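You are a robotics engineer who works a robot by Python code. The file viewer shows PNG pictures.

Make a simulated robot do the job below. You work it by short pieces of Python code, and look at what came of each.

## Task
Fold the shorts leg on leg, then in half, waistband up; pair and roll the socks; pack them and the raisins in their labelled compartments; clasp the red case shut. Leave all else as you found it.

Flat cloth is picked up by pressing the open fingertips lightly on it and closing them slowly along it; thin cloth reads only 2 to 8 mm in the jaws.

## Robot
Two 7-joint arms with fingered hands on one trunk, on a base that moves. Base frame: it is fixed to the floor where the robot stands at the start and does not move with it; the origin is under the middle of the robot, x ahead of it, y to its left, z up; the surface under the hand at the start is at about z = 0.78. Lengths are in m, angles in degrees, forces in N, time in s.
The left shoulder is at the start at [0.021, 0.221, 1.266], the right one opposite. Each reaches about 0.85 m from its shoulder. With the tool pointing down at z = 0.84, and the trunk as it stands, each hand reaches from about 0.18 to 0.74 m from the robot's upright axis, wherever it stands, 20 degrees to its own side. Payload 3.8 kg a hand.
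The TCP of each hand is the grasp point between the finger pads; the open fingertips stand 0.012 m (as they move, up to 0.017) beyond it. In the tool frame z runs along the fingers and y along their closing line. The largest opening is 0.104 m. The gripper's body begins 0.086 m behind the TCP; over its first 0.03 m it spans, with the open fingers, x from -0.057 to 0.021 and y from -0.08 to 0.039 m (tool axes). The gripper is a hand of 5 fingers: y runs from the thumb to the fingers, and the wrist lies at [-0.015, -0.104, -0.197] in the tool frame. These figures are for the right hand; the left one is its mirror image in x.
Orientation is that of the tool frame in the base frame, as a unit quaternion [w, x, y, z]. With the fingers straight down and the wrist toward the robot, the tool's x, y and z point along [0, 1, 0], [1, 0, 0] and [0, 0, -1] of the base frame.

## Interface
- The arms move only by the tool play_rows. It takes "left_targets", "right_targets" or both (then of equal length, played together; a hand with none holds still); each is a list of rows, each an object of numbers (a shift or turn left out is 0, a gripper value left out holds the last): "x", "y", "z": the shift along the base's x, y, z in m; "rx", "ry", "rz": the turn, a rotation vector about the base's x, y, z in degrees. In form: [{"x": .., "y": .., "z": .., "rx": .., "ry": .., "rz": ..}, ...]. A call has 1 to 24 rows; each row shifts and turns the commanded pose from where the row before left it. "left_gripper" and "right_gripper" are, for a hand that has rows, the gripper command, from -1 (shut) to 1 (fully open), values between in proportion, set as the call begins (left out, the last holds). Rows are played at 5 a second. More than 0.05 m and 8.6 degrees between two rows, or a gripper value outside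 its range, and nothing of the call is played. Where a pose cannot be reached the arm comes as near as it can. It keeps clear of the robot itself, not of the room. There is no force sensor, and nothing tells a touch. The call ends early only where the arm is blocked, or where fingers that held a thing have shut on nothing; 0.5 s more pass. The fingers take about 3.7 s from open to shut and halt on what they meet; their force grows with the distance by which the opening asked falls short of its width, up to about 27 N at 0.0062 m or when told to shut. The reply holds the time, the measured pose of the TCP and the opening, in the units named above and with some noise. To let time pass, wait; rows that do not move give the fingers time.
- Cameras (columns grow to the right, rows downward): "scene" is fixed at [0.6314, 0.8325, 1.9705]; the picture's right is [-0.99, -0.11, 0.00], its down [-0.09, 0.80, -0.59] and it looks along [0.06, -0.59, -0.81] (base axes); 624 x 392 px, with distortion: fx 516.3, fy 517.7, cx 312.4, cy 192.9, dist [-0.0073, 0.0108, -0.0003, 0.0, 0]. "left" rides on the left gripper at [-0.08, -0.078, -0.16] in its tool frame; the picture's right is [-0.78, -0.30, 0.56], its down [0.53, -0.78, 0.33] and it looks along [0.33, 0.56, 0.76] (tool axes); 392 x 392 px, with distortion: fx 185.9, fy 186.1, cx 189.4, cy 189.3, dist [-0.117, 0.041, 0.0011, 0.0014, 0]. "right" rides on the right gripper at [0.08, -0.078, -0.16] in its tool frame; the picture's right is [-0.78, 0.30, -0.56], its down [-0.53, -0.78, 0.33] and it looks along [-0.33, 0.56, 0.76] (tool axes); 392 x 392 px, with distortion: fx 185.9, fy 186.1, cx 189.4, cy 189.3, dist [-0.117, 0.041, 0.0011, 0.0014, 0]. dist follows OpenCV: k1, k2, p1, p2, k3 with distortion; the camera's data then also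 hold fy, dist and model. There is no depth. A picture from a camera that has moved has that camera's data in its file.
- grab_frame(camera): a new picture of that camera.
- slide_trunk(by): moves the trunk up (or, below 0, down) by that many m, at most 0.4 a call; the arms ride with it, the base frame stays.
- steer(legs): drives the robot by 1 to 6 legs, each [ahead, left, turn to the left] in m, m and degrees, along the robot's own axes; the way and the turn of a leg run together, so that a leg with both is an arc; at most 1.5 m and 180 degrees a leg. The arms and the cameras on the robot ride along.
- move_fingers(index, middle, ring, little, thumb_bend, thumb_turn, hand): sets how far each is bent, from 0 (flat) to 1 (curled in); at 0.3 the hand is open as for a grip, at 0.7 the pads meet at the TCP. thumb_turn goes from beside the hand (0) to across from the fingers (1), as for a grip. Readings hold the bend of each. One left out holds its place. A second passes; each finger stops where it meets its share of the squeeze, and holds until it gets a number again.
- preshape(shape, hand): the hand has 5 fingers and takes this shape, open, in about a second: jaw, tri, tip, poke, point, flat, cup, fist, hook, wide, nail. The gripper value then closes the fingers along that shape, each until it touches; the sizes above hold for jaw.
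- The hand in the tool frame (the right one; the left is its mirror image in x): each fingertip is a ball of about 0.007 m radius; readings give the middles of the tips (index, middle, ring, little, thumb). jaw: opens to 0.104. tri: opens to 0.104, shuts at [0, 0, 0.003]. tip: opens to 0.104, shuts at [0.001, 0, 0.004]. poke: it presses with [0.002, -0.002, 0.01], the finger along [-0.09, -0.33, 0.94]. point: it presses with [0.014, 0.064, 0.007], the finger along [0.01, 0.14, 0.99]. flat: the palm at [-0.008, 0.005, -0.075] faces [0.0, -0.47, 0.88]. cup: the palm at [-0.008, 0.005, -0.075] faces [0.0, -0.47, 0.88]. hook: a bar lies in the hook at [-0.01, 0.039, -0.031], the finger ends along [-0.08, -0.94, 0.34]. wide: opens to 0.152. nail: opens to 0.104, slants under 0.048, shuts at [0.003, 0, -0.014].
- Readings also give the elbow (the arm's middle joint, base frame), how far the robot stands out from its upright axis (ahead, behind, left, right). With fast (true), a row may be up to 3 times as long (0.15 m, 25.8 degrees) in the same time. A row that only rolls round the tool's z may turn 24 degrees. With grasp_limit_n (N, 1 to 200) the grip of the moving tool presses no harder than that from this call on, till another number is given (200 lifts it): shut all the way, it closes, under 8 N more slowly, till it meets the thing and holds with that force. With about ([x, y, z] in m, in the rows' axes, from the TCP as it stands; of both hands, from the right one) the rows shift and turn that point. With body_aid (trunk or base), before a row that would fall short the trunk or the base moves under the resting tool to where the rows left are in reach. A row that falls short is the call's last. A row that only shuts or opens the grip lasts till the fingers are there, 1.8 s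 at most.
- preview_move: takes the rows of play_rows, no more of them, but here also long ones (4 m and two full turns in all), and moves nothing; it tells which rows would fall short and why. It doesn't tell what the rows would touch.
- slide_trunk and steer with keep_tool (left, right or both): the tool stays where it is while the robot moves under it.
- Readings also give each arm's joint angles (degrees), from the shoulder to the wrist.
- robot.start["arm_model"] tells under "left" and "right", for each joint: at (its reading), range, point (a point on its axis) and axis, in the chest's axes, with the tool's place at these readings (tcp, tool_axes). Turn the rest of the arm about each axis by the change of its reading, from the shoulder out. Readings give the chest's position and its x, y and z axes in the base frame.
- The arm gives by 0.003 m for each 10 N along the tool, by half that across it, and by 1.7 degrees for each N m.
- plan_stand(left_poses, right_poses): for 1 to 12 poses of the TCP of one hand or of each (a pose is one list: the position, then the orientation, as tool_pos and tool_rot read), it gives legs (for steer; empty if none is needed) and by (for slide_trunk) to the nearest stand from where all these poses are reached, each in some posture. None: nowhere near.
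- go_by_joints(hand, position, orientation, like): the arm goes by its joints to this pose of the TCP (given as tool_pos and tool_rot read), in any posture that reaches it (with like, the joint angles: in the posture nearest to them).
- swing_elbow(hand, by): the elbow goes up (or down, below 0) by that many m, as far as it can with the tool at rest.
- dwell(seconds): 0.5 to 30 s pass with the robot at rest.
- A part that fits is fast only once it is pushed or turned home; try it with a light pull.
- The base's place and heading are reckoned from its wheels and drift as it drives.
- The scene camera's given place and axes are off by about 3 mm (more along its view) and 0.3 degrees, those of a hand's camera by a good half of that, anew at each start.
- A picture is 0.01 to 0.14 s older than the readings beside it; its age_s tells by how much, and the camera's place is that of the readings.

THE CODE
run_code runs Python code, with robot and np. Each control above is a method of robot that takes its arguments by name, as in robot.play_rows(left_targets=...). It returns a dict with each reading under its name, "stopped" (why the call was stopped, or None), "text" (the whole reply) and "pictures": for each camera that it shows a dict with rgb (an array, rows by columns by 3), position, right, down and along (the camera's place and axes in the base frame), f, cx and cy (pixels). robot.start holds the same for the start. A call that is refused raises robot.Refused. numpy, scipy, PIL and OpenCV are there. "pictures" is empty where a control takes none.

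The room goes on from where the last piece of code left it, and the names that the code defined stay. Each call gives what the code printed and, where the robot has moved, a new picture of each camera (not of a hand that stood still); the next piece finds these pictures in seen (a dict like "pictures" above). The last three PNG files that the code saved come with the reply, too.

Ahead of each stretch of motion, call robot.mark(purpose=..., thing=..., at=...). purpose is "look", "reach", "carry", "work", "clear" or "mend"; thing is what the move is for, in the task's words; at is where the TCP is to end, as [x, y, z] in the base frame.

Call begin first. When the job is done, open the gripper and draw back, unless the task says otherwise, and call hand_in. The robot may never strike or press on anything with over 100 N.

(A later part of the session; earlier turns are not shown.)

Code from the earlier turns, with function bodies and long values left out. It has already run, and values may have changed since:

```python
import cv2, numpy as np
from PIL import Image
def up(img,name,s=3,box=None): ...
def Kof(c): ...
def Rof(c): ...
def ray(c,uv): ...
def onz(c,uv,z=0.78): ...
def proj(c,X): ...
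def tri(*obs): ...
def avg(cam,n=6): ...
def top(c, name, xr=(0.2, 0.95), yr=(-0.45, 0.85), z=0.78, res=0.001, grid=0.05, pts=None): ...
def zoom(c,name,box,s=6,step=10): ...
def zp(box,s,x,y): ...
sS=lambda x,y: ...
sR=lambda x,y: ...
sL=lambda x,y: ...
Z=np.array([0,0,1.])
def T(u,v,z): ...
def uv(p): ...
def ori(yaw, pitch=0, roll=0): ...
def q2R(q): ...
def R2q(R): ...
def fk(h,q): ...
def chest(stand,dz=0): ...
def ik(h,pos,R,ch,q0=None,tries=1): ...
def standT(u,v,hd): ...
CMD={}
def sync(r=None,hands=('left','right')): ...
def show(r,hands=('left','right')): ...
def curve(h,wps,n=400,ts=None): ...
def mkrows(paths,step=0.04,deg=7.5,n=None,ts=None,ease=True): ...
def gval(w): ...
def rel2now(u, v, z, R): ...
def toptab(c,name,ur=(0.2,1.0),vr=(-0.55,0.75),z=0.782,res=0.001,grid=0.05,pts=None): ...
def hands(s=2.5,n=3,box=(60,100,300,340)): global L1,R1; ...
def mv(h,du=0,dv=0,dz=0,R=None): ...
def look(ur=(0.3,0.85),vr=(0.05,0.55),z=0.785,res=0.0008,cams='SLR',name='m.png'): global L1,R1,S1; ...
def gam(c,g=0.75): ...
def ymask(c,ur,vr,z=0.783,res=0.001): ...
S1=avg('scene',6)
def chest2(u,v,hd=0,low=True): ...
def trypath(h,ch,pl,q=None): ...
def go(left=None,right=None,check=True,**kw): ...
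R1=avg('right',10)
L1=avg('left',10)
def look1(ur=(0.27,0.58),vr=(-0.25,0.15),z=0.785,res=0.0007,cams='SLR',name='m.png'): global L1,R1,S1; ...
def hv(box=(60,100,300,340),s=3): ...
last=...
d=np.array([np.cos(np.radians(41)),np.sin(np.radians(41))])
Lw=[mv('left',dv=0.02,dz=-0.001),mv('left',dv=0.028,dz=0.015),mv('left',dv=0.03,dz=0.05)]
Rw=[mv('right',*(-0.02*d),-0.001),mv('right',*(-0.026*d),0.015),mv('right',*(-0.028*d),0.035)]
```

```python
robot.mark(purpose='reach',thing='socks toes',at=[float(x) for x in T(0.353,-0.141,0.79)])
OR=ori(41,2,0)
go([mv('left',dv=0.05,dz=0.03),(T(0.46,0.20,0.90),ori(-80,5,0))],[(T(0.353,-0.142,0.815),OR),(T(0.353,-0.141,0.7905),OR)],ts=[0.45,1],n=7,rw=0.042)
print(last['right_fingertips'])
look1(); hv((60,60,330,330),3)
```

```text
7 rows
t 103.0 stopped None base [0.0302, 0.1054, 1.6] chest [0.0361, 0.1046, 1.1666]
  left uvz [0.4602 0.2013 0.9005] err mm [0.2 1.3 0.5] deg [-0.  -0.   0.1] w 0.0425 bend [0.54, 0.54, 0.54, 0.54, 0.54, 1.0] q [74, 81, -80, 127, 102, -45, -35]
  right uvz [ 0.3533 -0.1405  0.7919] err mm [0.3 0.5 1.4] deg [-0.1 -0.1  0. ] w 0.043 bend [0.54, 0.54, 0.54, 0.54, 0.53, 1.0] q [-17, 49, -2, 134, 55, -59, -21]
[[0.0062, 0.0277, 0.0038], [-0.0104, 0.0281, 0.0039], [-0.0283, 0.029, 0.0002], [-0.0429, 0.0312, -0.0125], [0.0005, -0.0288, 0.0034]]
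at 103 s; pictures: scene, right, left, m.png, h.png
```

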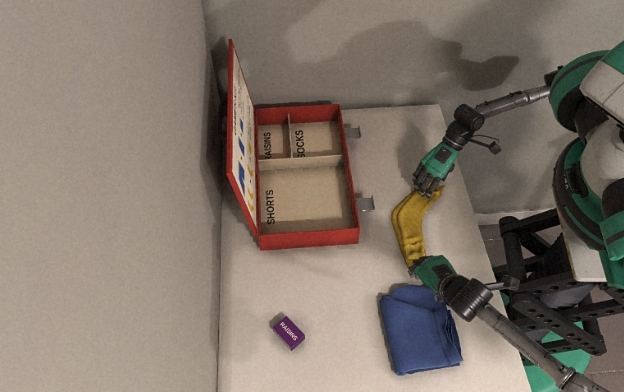

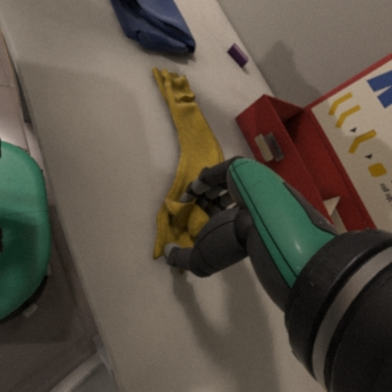

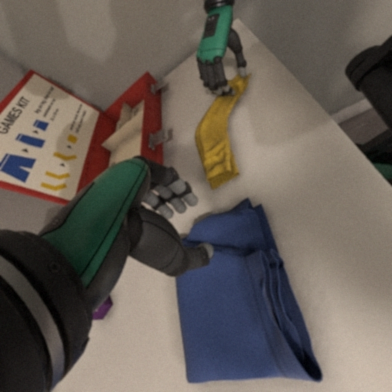

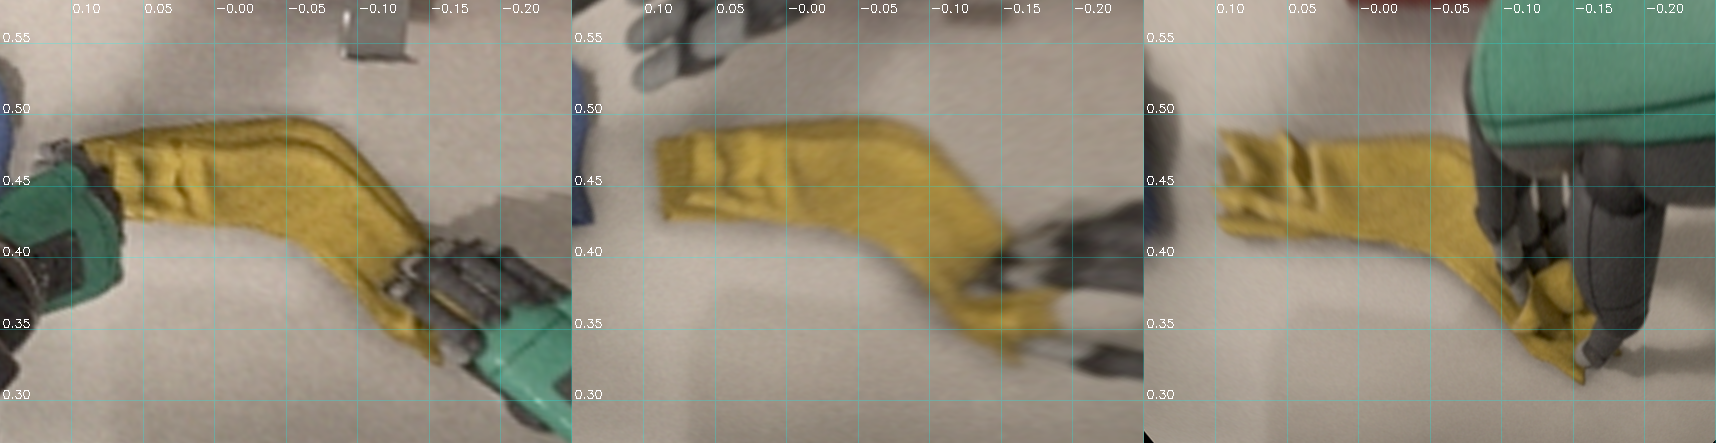

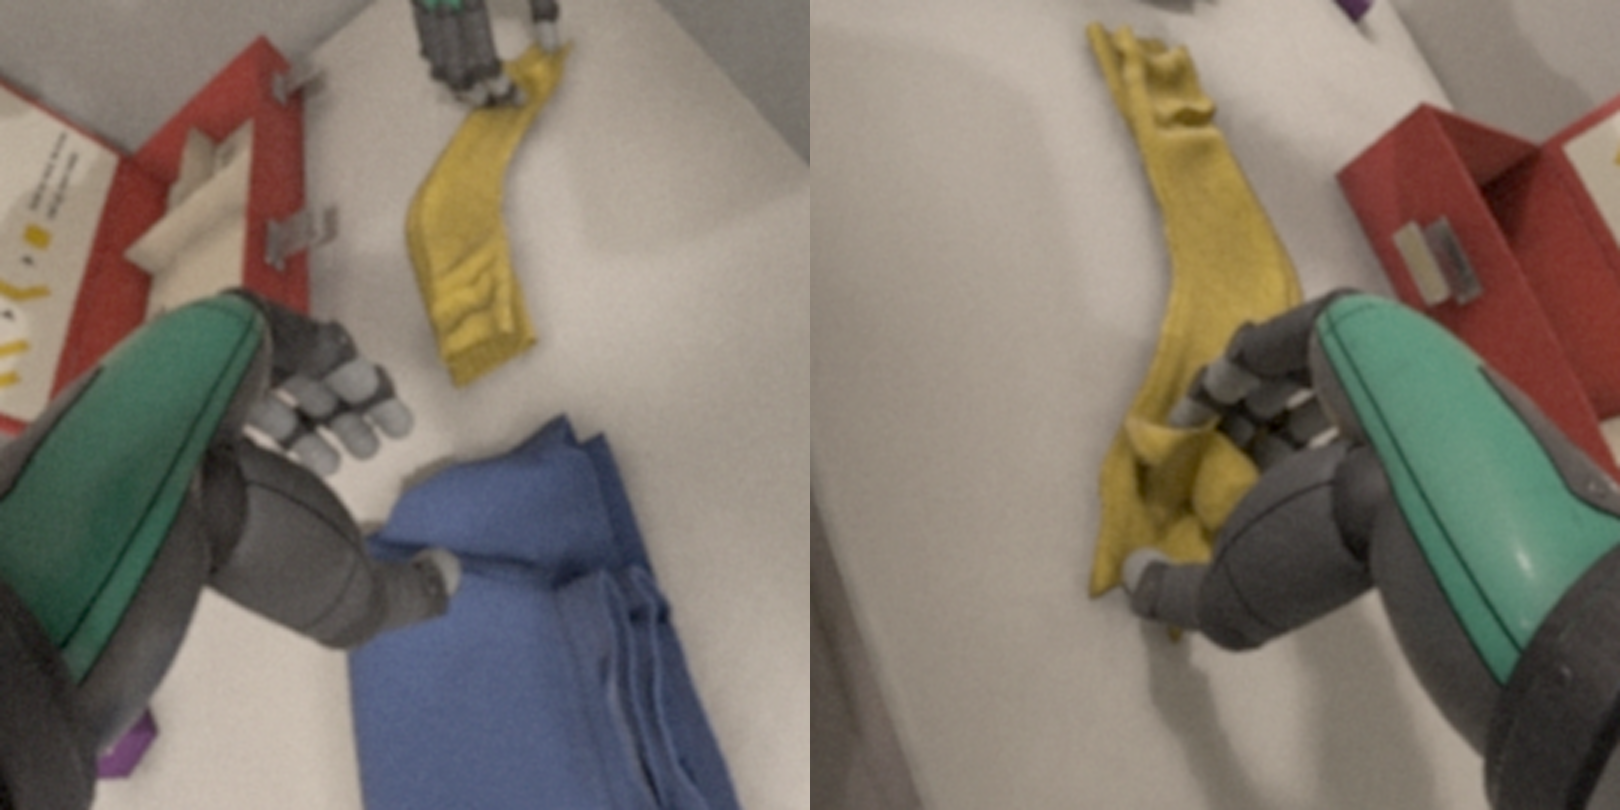

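```python
robot.mark(purpose='work',thing='socks',at=[float(x) for x in T(0.385,-0.113,0.805)])
pr=mv('right',*(0.012*d),-0.0003)
go(right=[pr,pr],ts=[0.7,1],n=10,rw=0,ease=False)
print(last['right_fingertips'])
def rz(box=(100,130,260,310),s=5):
    global R1,L1,S1
    g=lambda cam:robot.grab_frame(camera=cam)['pictures'][cam]
    R1=g('right');L1=g('left');S1=g('scene')
    p=CMD['right'][0]; ims=[cv2.resize(gam(R1,0.7)['rgb'][box[1]:box[3],box[0]:box[2]],None,fx=s*0.8,fy=s*0.8,interpolation=cv2.INTER_CUBIC)]
    H=ims[0].shape[0]
    for c,hw in ((L1,36),(S1,30)):
        x,y=proj(c,p)[0]; x=int(np.clip(x,hw,c['rgb'].shape[1]-hw)); y=int(np.clip(y,45,347))
        cr=gam(c,0.7)['rgb'][y-45:y+45,x-hw:x+hw]; ims.append(cv2.resize(cr,(int(H*hw/45),H),interpolation=cv2.INTER_CUBIC))
    Image.fromarray(np.hstack(ims)).save('h.png')
rz()
```

```text
10 rows
t 105.4 stopped None base [0.0302, 0.1054, 1.5] chest [0.0356, 0.1047, 1.1666]
  right uvz [ 0.3616 -0.132   0.7929] err mm [-0.5  1.1  2.7] deg [-0.1 -0.1  0. ] w 0.0 bend [0.68, 0.7, 0.72, 0.72, 0.7, 1.0] q [-13, 48, -5, 133, 53, -60, -19]
[[0.0071, 0.0049, 0.0053], [-0.0124, 0.005, 0.0052], [-0.0282, -0.0002, 0.0005], [-0.0425, 0.0005, -0.0123], [0.0001, -0.0097, 0.0037]]
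at 106 s; pictures: scene, right, h.png
```

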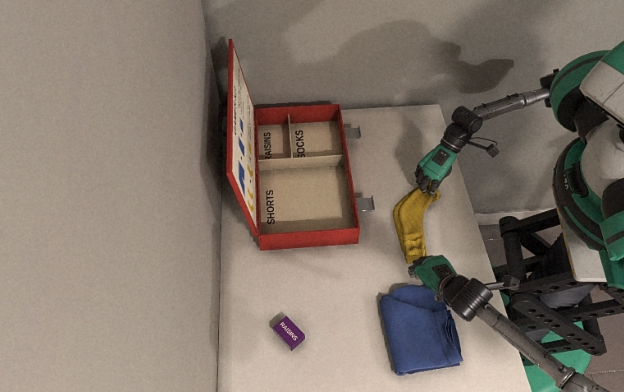

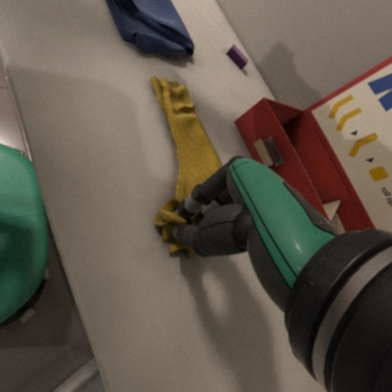

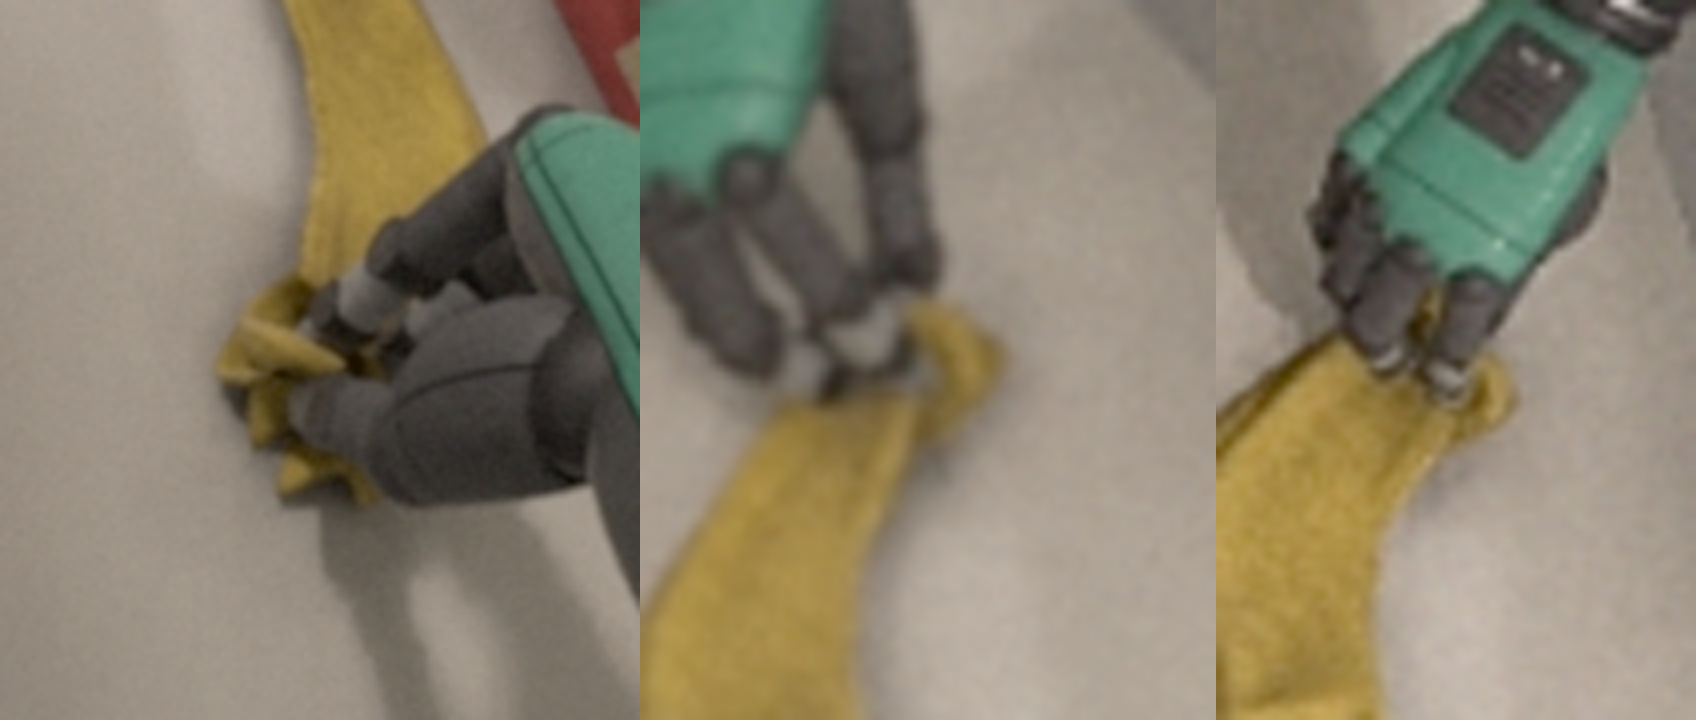

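```python
p0=CMD['right'][0].copy()
def along(p,yaw,s,z,side=0):
    a=np.radians(yaw); q=p+T(s*np.cos(a)-side*np.sin(a),s*np.sin(a)+side*np.cos(a),0); q[2]=z; return q
Rw=[(along(p0,41,0.005,0.803),ori(41,-15,0)),(along(p0,41,0.014,0.810),ori(41,-38,0)),(along(p0,41,0.022,0.810),ori(42,-60,0))]
go(right=Rw,prev=True)
go(right=Rw,n=10)
print(uv(last['right_elbow']))
rz()
```

```text
10 rows: every row is in reach
right fingertips at the last pose, as now bent (base frame): [[0.388, -0.041, 0.803], [0.404, -0.053, 0.805], [0.416, -0.061, 0.811], [0.435, -0.061, 0.816], [0.389, -0.05, 0.816]]
10 rows
t 107.9 stopped None base [0.0302, 0.1054, 1.5] chest [0.0368, 0.1047, 1.1661]
  right uvz [ 0.3785 -0.1177  0.8108] err mm [-0.2  1.   0.8] deg [-0.1  0.   0.1] w 0.0 bend [0.67, 0.71, 0.72, 0.72, 0.7, 1.0] q [58, 30, -69, 97, 60, -116, 9]
[ 0.2471 -0.2853  1.001 ]
at 110 s; pictures: scene, right, h.png
```

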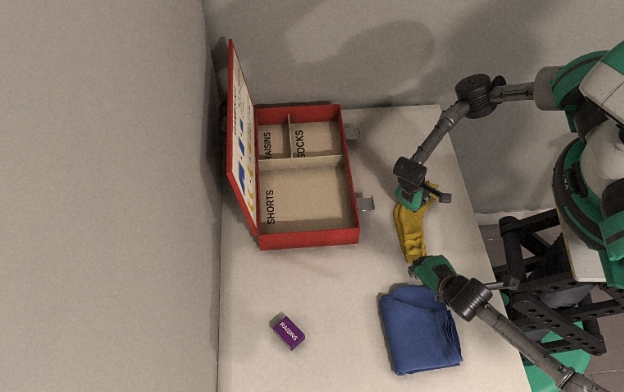

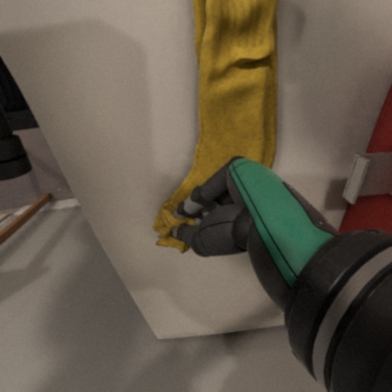

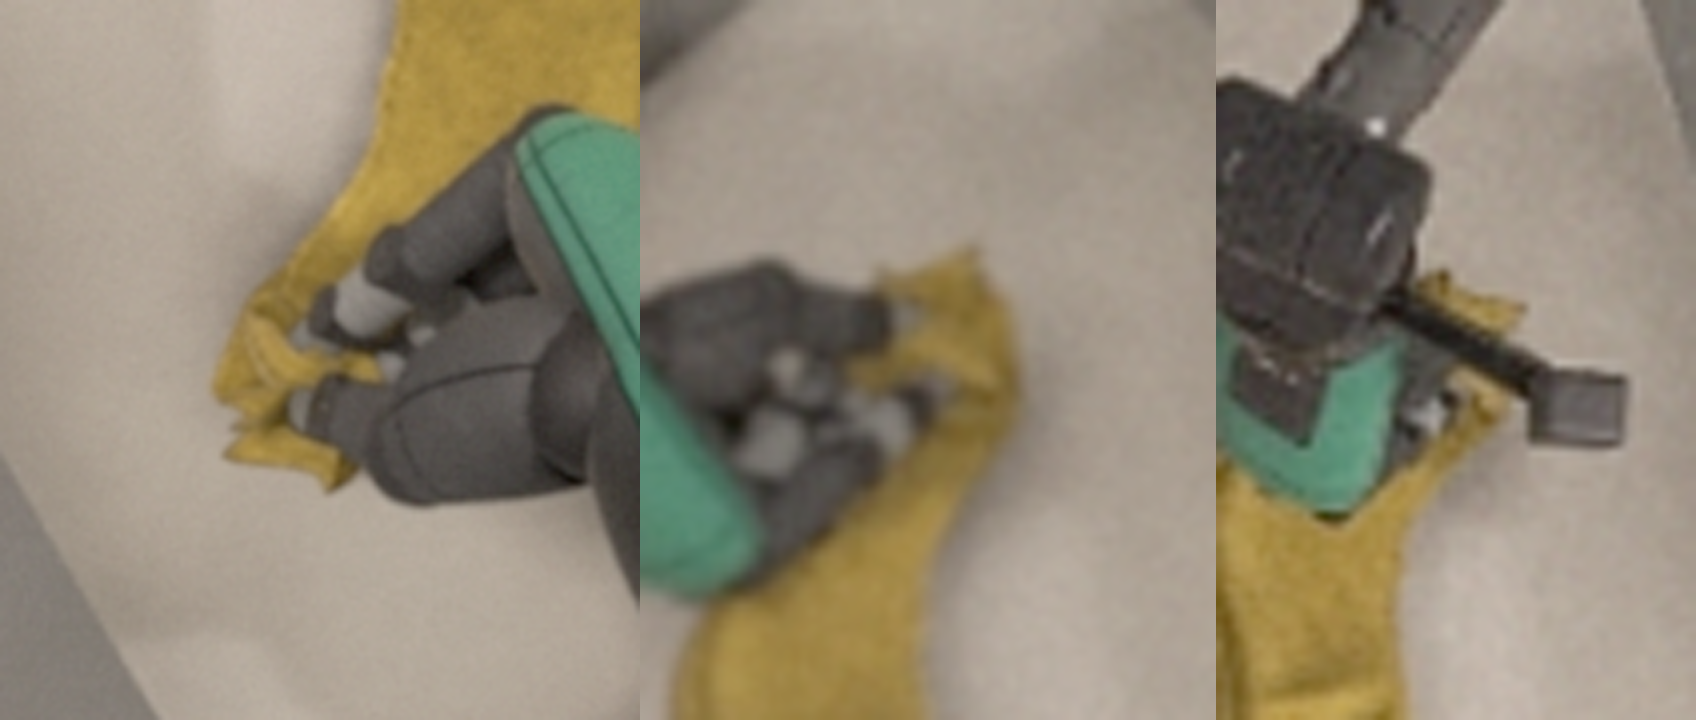

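```python
R1=avg('right',2);L1=avg('left',2);S1=avg('scene',2)
a=zoom(gam(R1,0.7),None,(140,190,210,260),9); b=zoom(gam(L1,0.7),None,(195,55,265,125),9); c=zoom(gam(S1,0.7),None,(390,165,460,235),9)
Image.fromarray(np.hstack([a,b,c])).save('a.png')
look1()
```

```text
at 110 s; pictures: a.png, m.png
```

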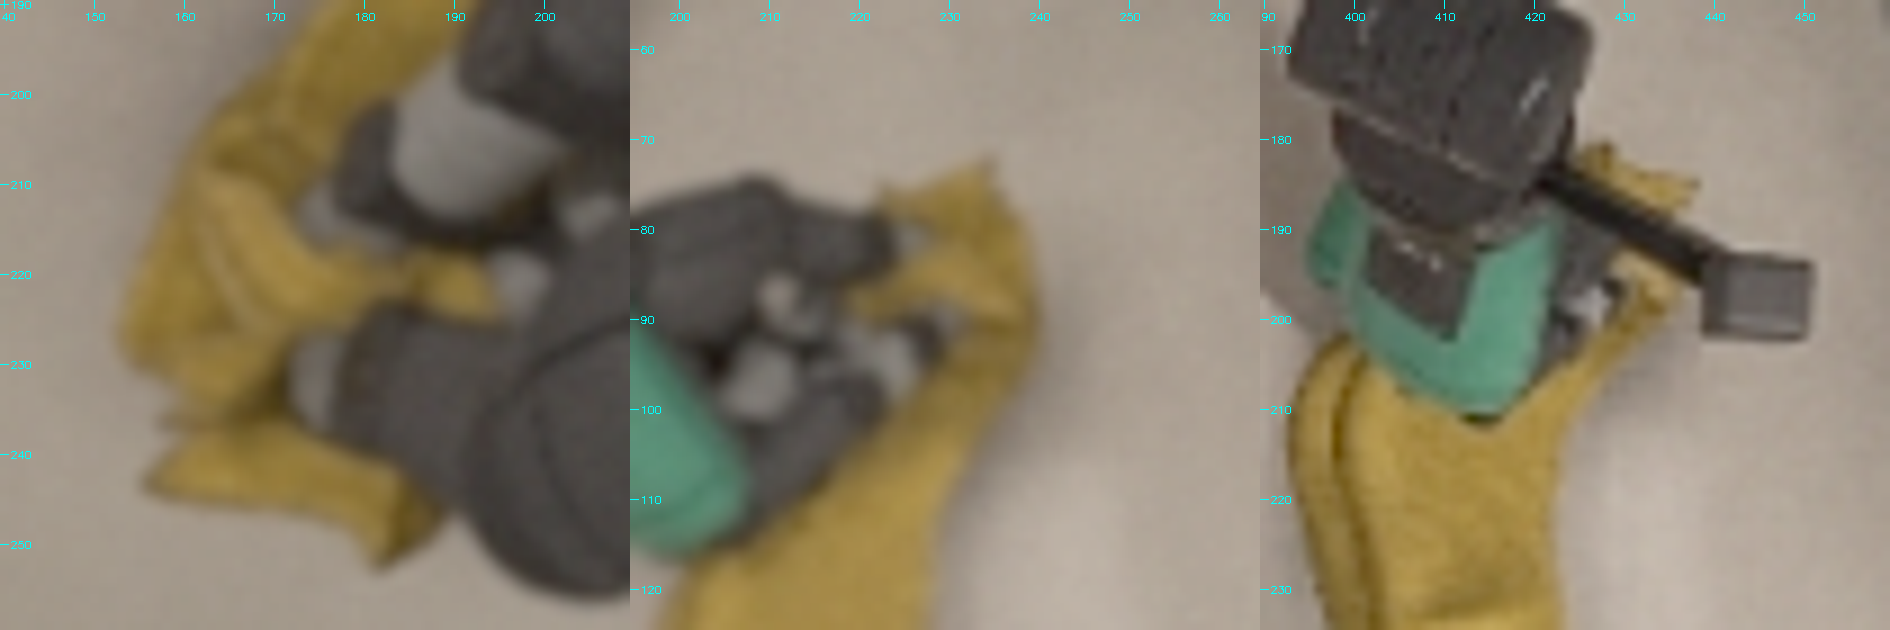

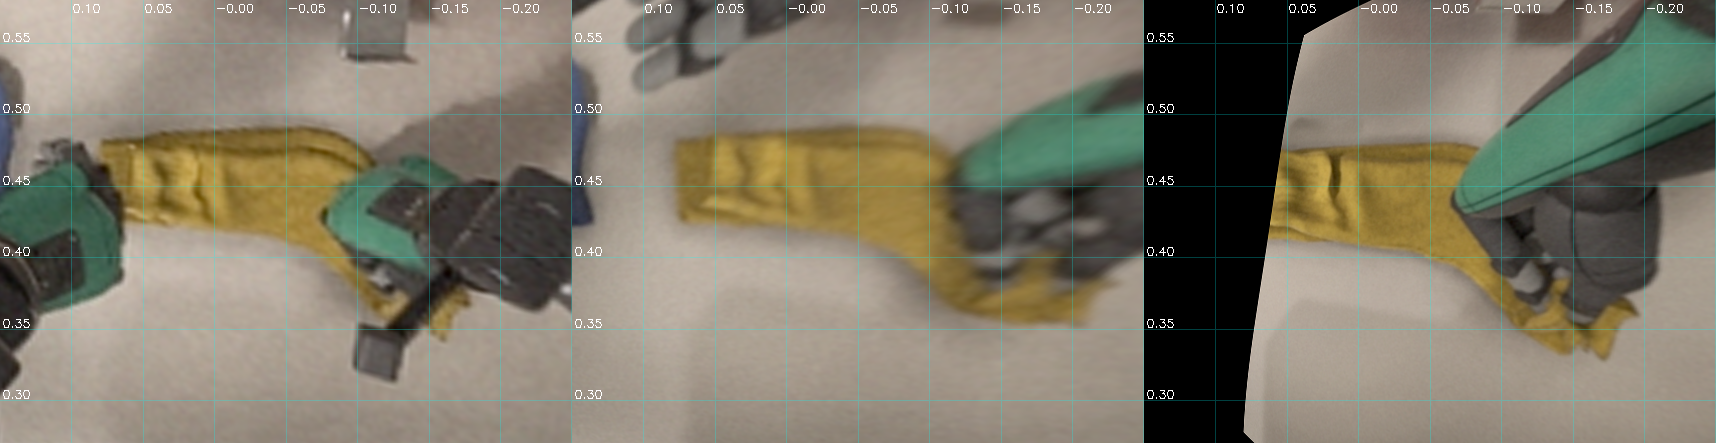

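```python
go(right=[(along(p0,41,0.040,0.807),ori(43,-52,0))],n=4,quiet=True)
go(right=[(along(p0,41,0.042,0.813),None)],n=4,rw=0.018,quiet=True)
Rw=[(along(p0,41,0.062,0.828),ori(43,-45,0)),(along(p0,41,0.055,0.85),ori(43,-20,0)),(along(p0,41,0.025,0.85),ori(43,15,0))]
go(right=Rw,rw=0.055)
rz(); look1()
```

```text
10 rows
t 114.9 stopped None base [0.0302, 0.1054, 1.6] chest [0.0362, 0.1043, 1.1662]
  right uvz [ 0.381  -0.1172  0.8506] err mm [ 0.1 -0.4  0.6] deg [-0.2 -0.1 -0.3] w 0.0548 bend [0.49, 0.49, 0.49, 0.49, 0.5, 1.0] q [39, 88, -63, 137, 62, -19, 3]
at 115 s; pictures: scene, right, h.png, m.png
```

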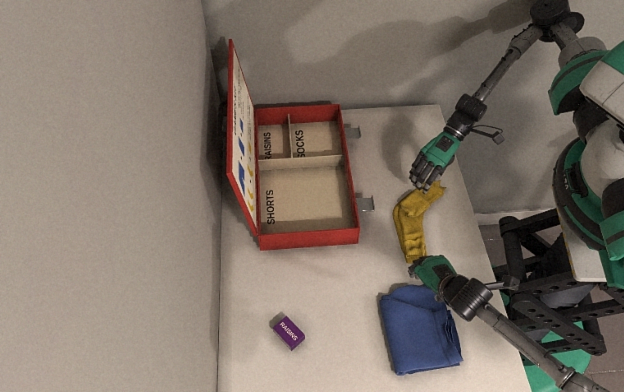

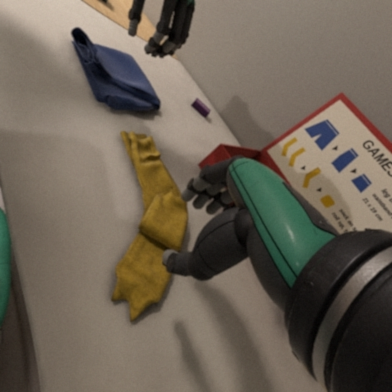

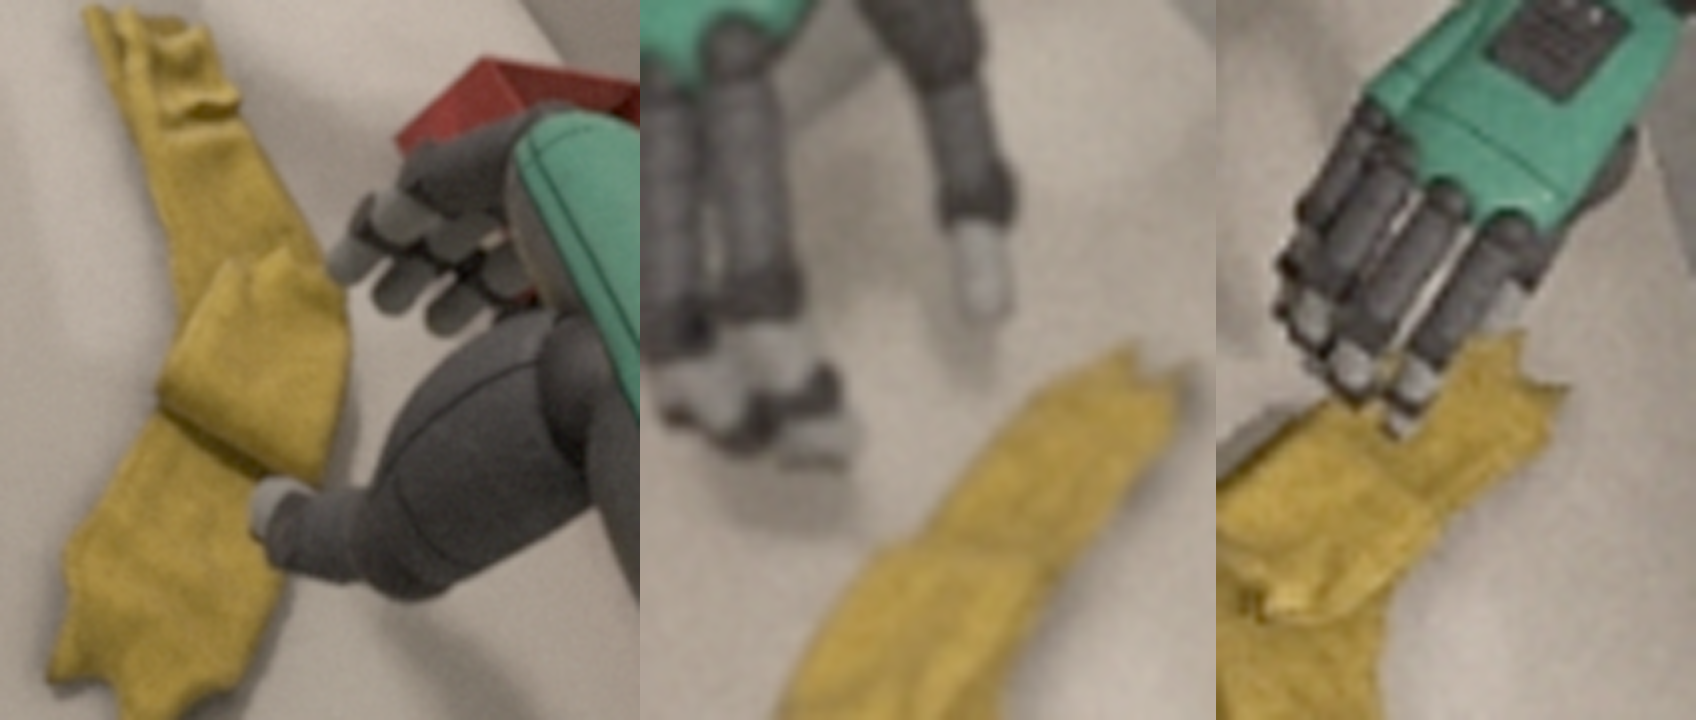

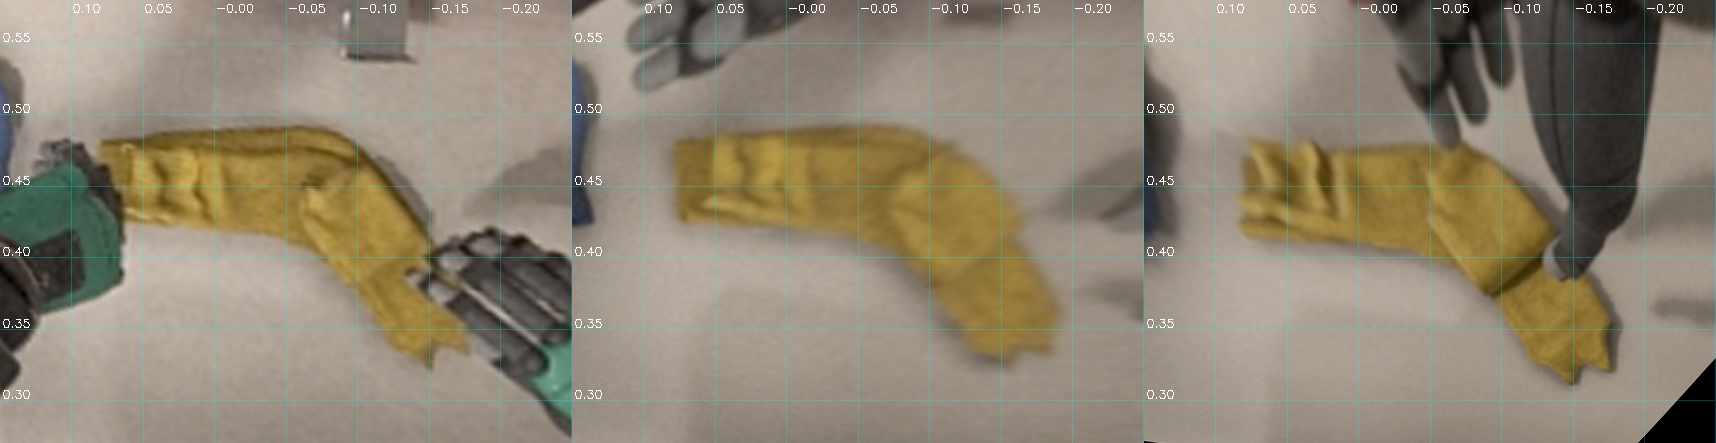

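```python
last=robot.swing_elbow(hand='right',by=-0.22); show(last,['right']); print(uv(last['right_elbow']))
robot.mark(purpose='mend',thing='socks toes',at=[float(x) for x in T(0.347,-0.143,0.79)])
N0=T(0.326,-0.160,0); yw=37
p1=along(N0,yw,0.027,0.7898,0.003)
go(right=[(p1+Z*0.025,ori(yw,3,0)),(p1,ori(yw,0,0))],rw=0.032,n=7)
print(last['right_fingertips'])
rz()
```

```text
t 117.8 stopped None base [0.0302, 0.1054, 1.6] chest [0.0366, 0.1048, 1.166]
  right uvz [ 0.3817 -0.1158  0.8508] err mm [0.8 1.  0.8] deg [-0.1 -0.2 -0.1] w 0.0548 bend [0.49, 0.49, 0.49, 0.49, 0.5, 1.0] q [-15, 29, 6, 137, 60, -68, -34]
[-0.0323 -0.2606  0.915 ]
7 rows
t 119.6 stopped None base [0.0302, 0.1054, 1.5] chest [0.0361, 0.1046, 1.166]
  right uvz [ 0.346  -0.1402  0.7914] err mm [0.2 1.2 1.6] deg [ 0.  -0.3  0.1] w 0.0312 bend [0.58, 0.58, 0.58, 0.58, 0.58, 1.0] q [-18, 31, 3, 136, 46, -72, -26]
[[0.0057, 0.0226, 0.0039], [-0.0115, 0.0232, 0.003], [-0.028, 0.0229, -0.0002], [-0.0437, 0.0261, -0.0122], [0.0008, -0.0238, 0.0024]]
at 120 s; pictures: scene, right, h.png
```

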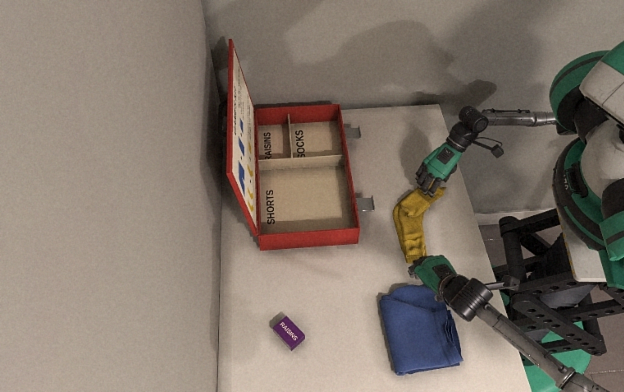

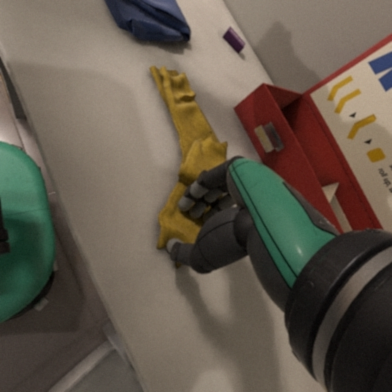

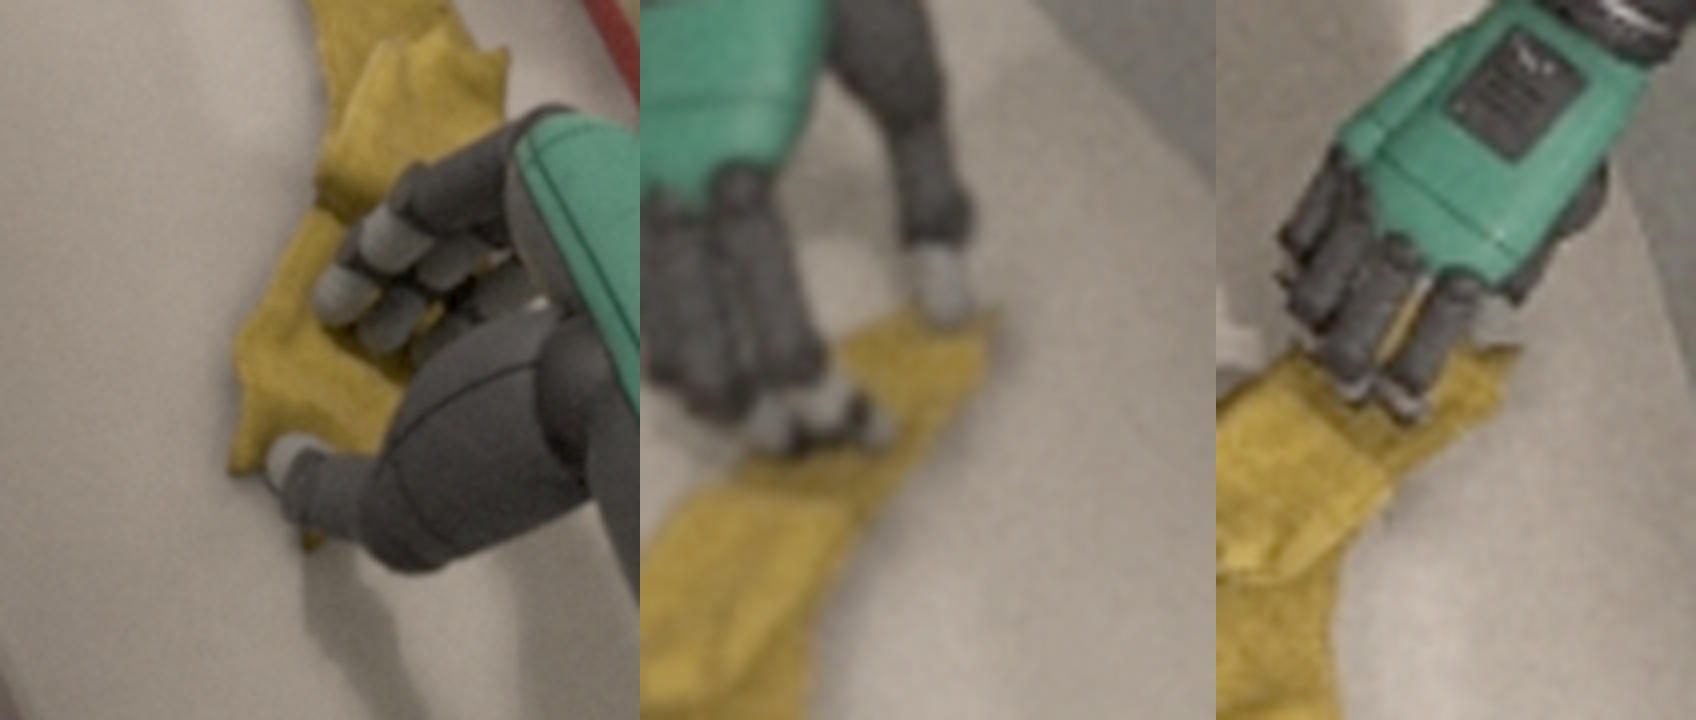

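```python
robot.mark(purpose='work',thing='socks',at=[float(x) for x in along(N0,yw,0.098,0.812)])
pr=(along(N0,yw,0.037,0.7898,0.003),None)
go(right=[pr,pr],ts=[0.7,1],n=9,rw=0,ease=False,quiet=True)
print(last['right_fingertips'])
Rw=[(along(N0,yw,0.048,0.812,0.003),ori(yw,-8,0)),(along(N0,yw,0.072,0.824,0.003),ori(yw+2,-18,0)),(along(N0,yw,0.098,0.816,0.003),ori(yw+3,-22,0))]
go(right=Rw,n=9)
rz(); look1()
```

```text
[[0.0069, 0.0039, 0.0054], [-0.0115, 0.0019, 0.0046], [-0.0282, 0.0003, 0.0009], [-0.0435, 0.0011, -0.0124], [-0.0006, -0.0087, 0.0045]]
9 rows
t 124.2 stopped None base [0.0302, 0.1054, 1.5] chest [0.0363, 0.1043, 1.1659]
  right uvz [ 0.4022 -0.098   0.8168] err mm [-0.3  0.6  0.8] deg [-0.2 -0.2 -0.1] w 0.0 bend [0.69, 0.71, 0.72, 0.72, 0.7, 1.0] q [20, 25, -25, 121, 35, -104, -10]
at 124 s; pictures: scene, right, h.png, m.png
```

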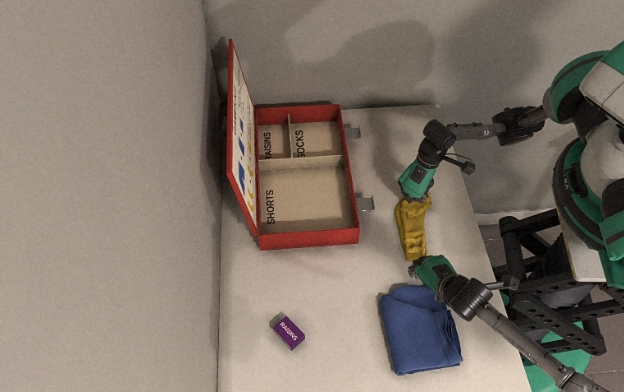

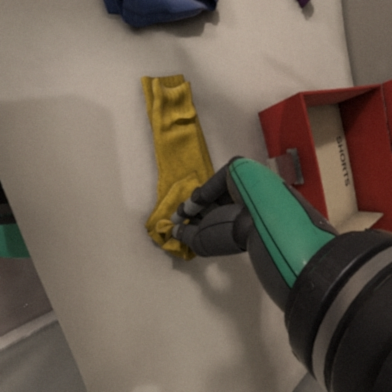

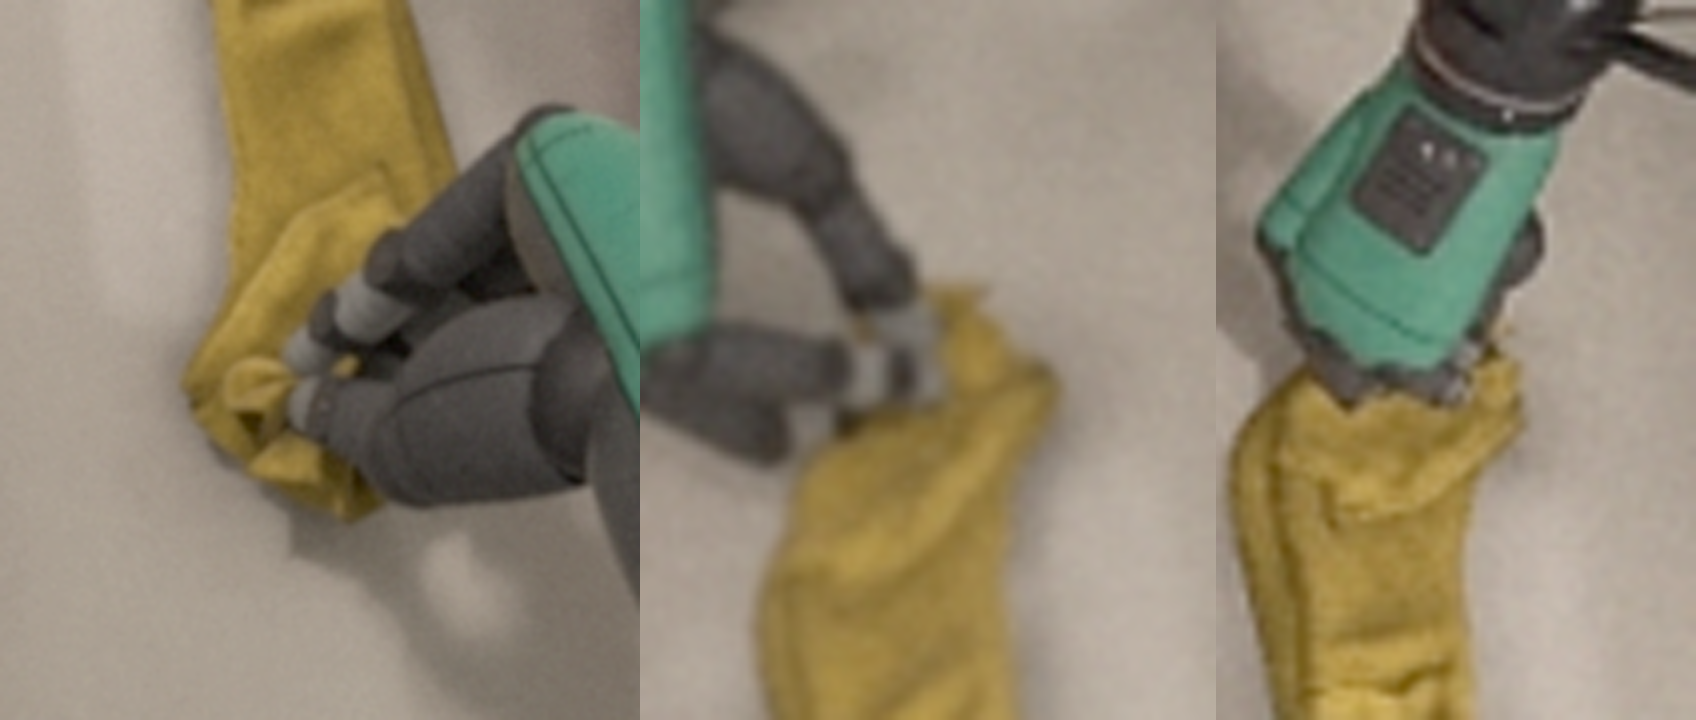

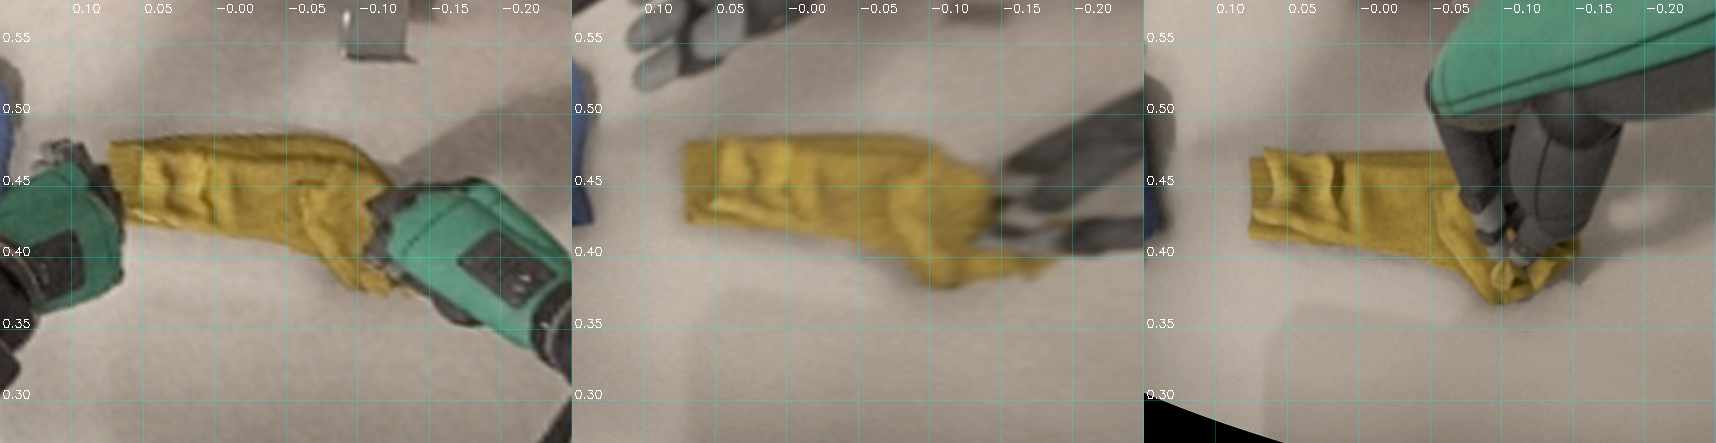

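```python
yw=40
go(right=[(along(N0,37,0.110,0.812,0.004),ori(yw,-5,0)),(along(N0,37,0.114,0.805,0.004),ori(yw,14,0))],n=6,quiet=True)
# open with the thumb tip at rest: the TCP moves along the closing line
go(right=[(along(N0,37,0.128,0.8085,0.005),None)],n=6,rw=0.028,ease=False,quiet=True)
go(right=[(along(N0,37,0.168,0.8085,0.007),ori(yw+2,14,0))],n=7)
rz(); look1()
```

```text
7 rows
t 129.7 stopped None base [0.0302, 0.1054, 1.5] chest [0.0367, 0.1046, 1.1659]
  right uvz [ 0.4555 -0.0527  0.809 ] err mm [-0.4  0.6  0.5] deg [ 0.  -0.1 -0. ] w 0.0295 bend [0.59, 0.59, 0.59, 0.59, 0.58, 1.0] q [2, 24, -14, 122, 46, -64, -28]
at 130 s; pictures: scene, right, h.png, m.png
```

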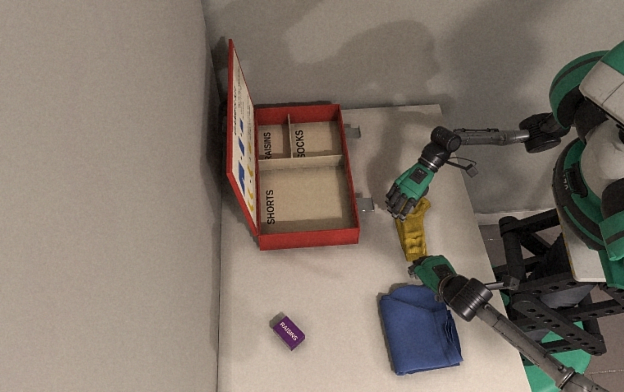

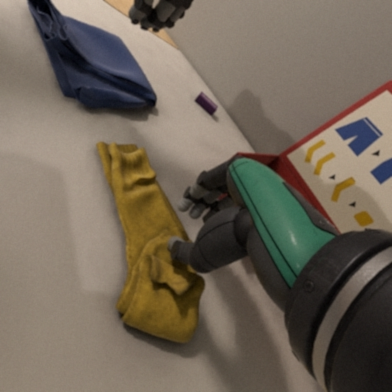

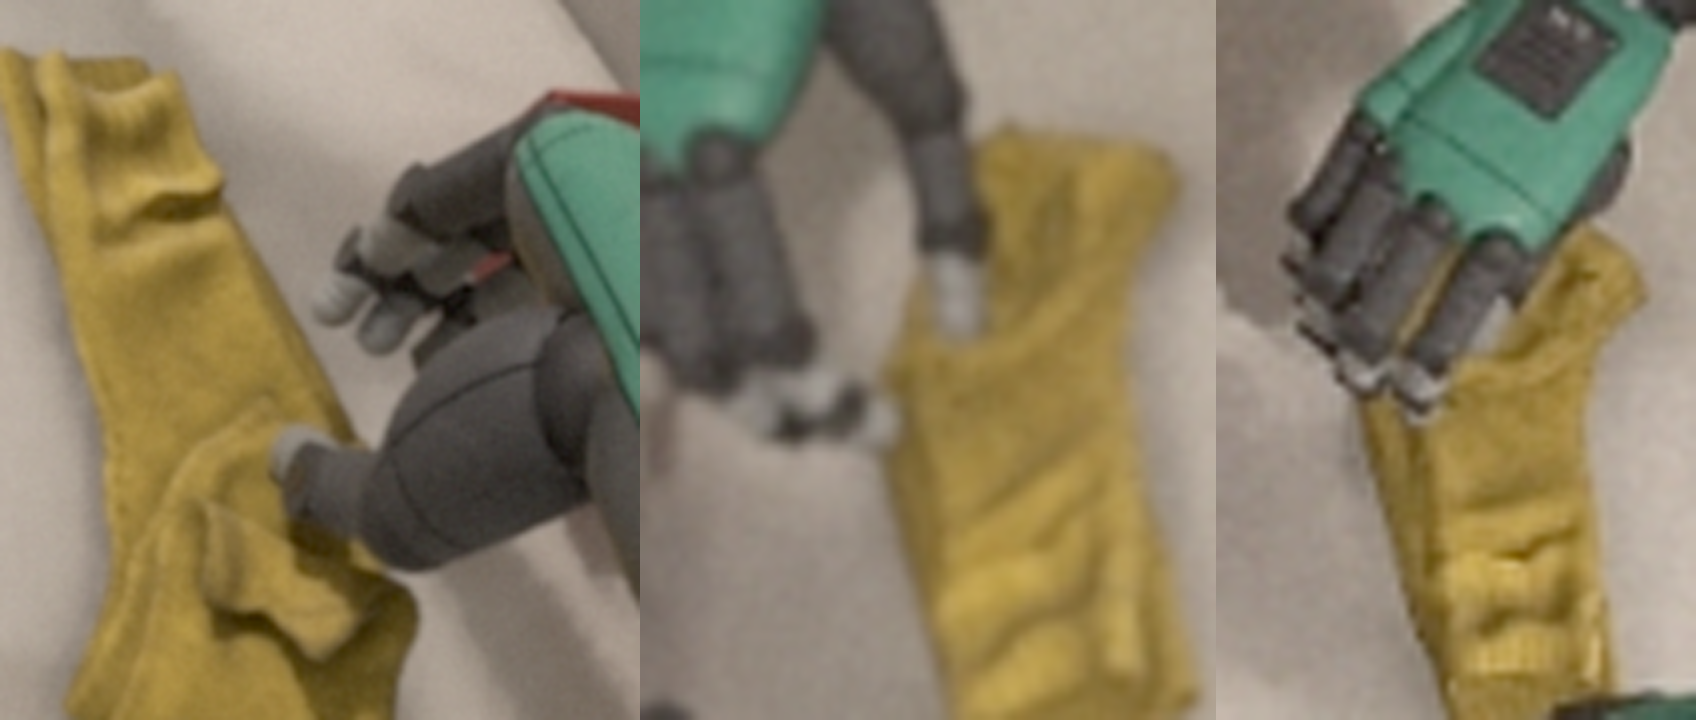

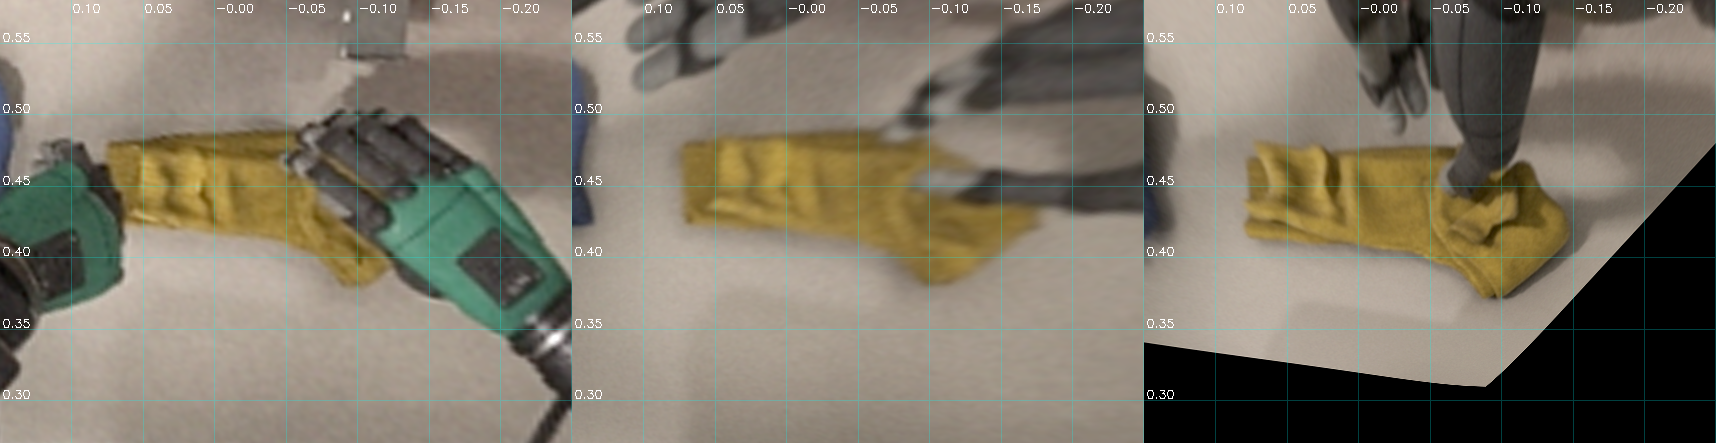

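```python
R1=avg('right',4);L1=avg('left',4)
a=zoom(gam(R1,0.7),None,(100,215,220,355),7); b=zoom(gam(L1,0.7),None,(185,70,255,140),14)
Image.fromarray(np.hstack([a,b])).save('a.png')
print(uv(R1['position']),uv(L1['position']))
toptab(gam(R1),'b.png',(0.33,0.52),(-0.19,0.11),0.795,0.0003,0.01)
```

```text
[ 0.3163 -0.07    0.9452] [0.3653 0.2763 1.0531]
at 130 s; pictures: a.png, b.png
```

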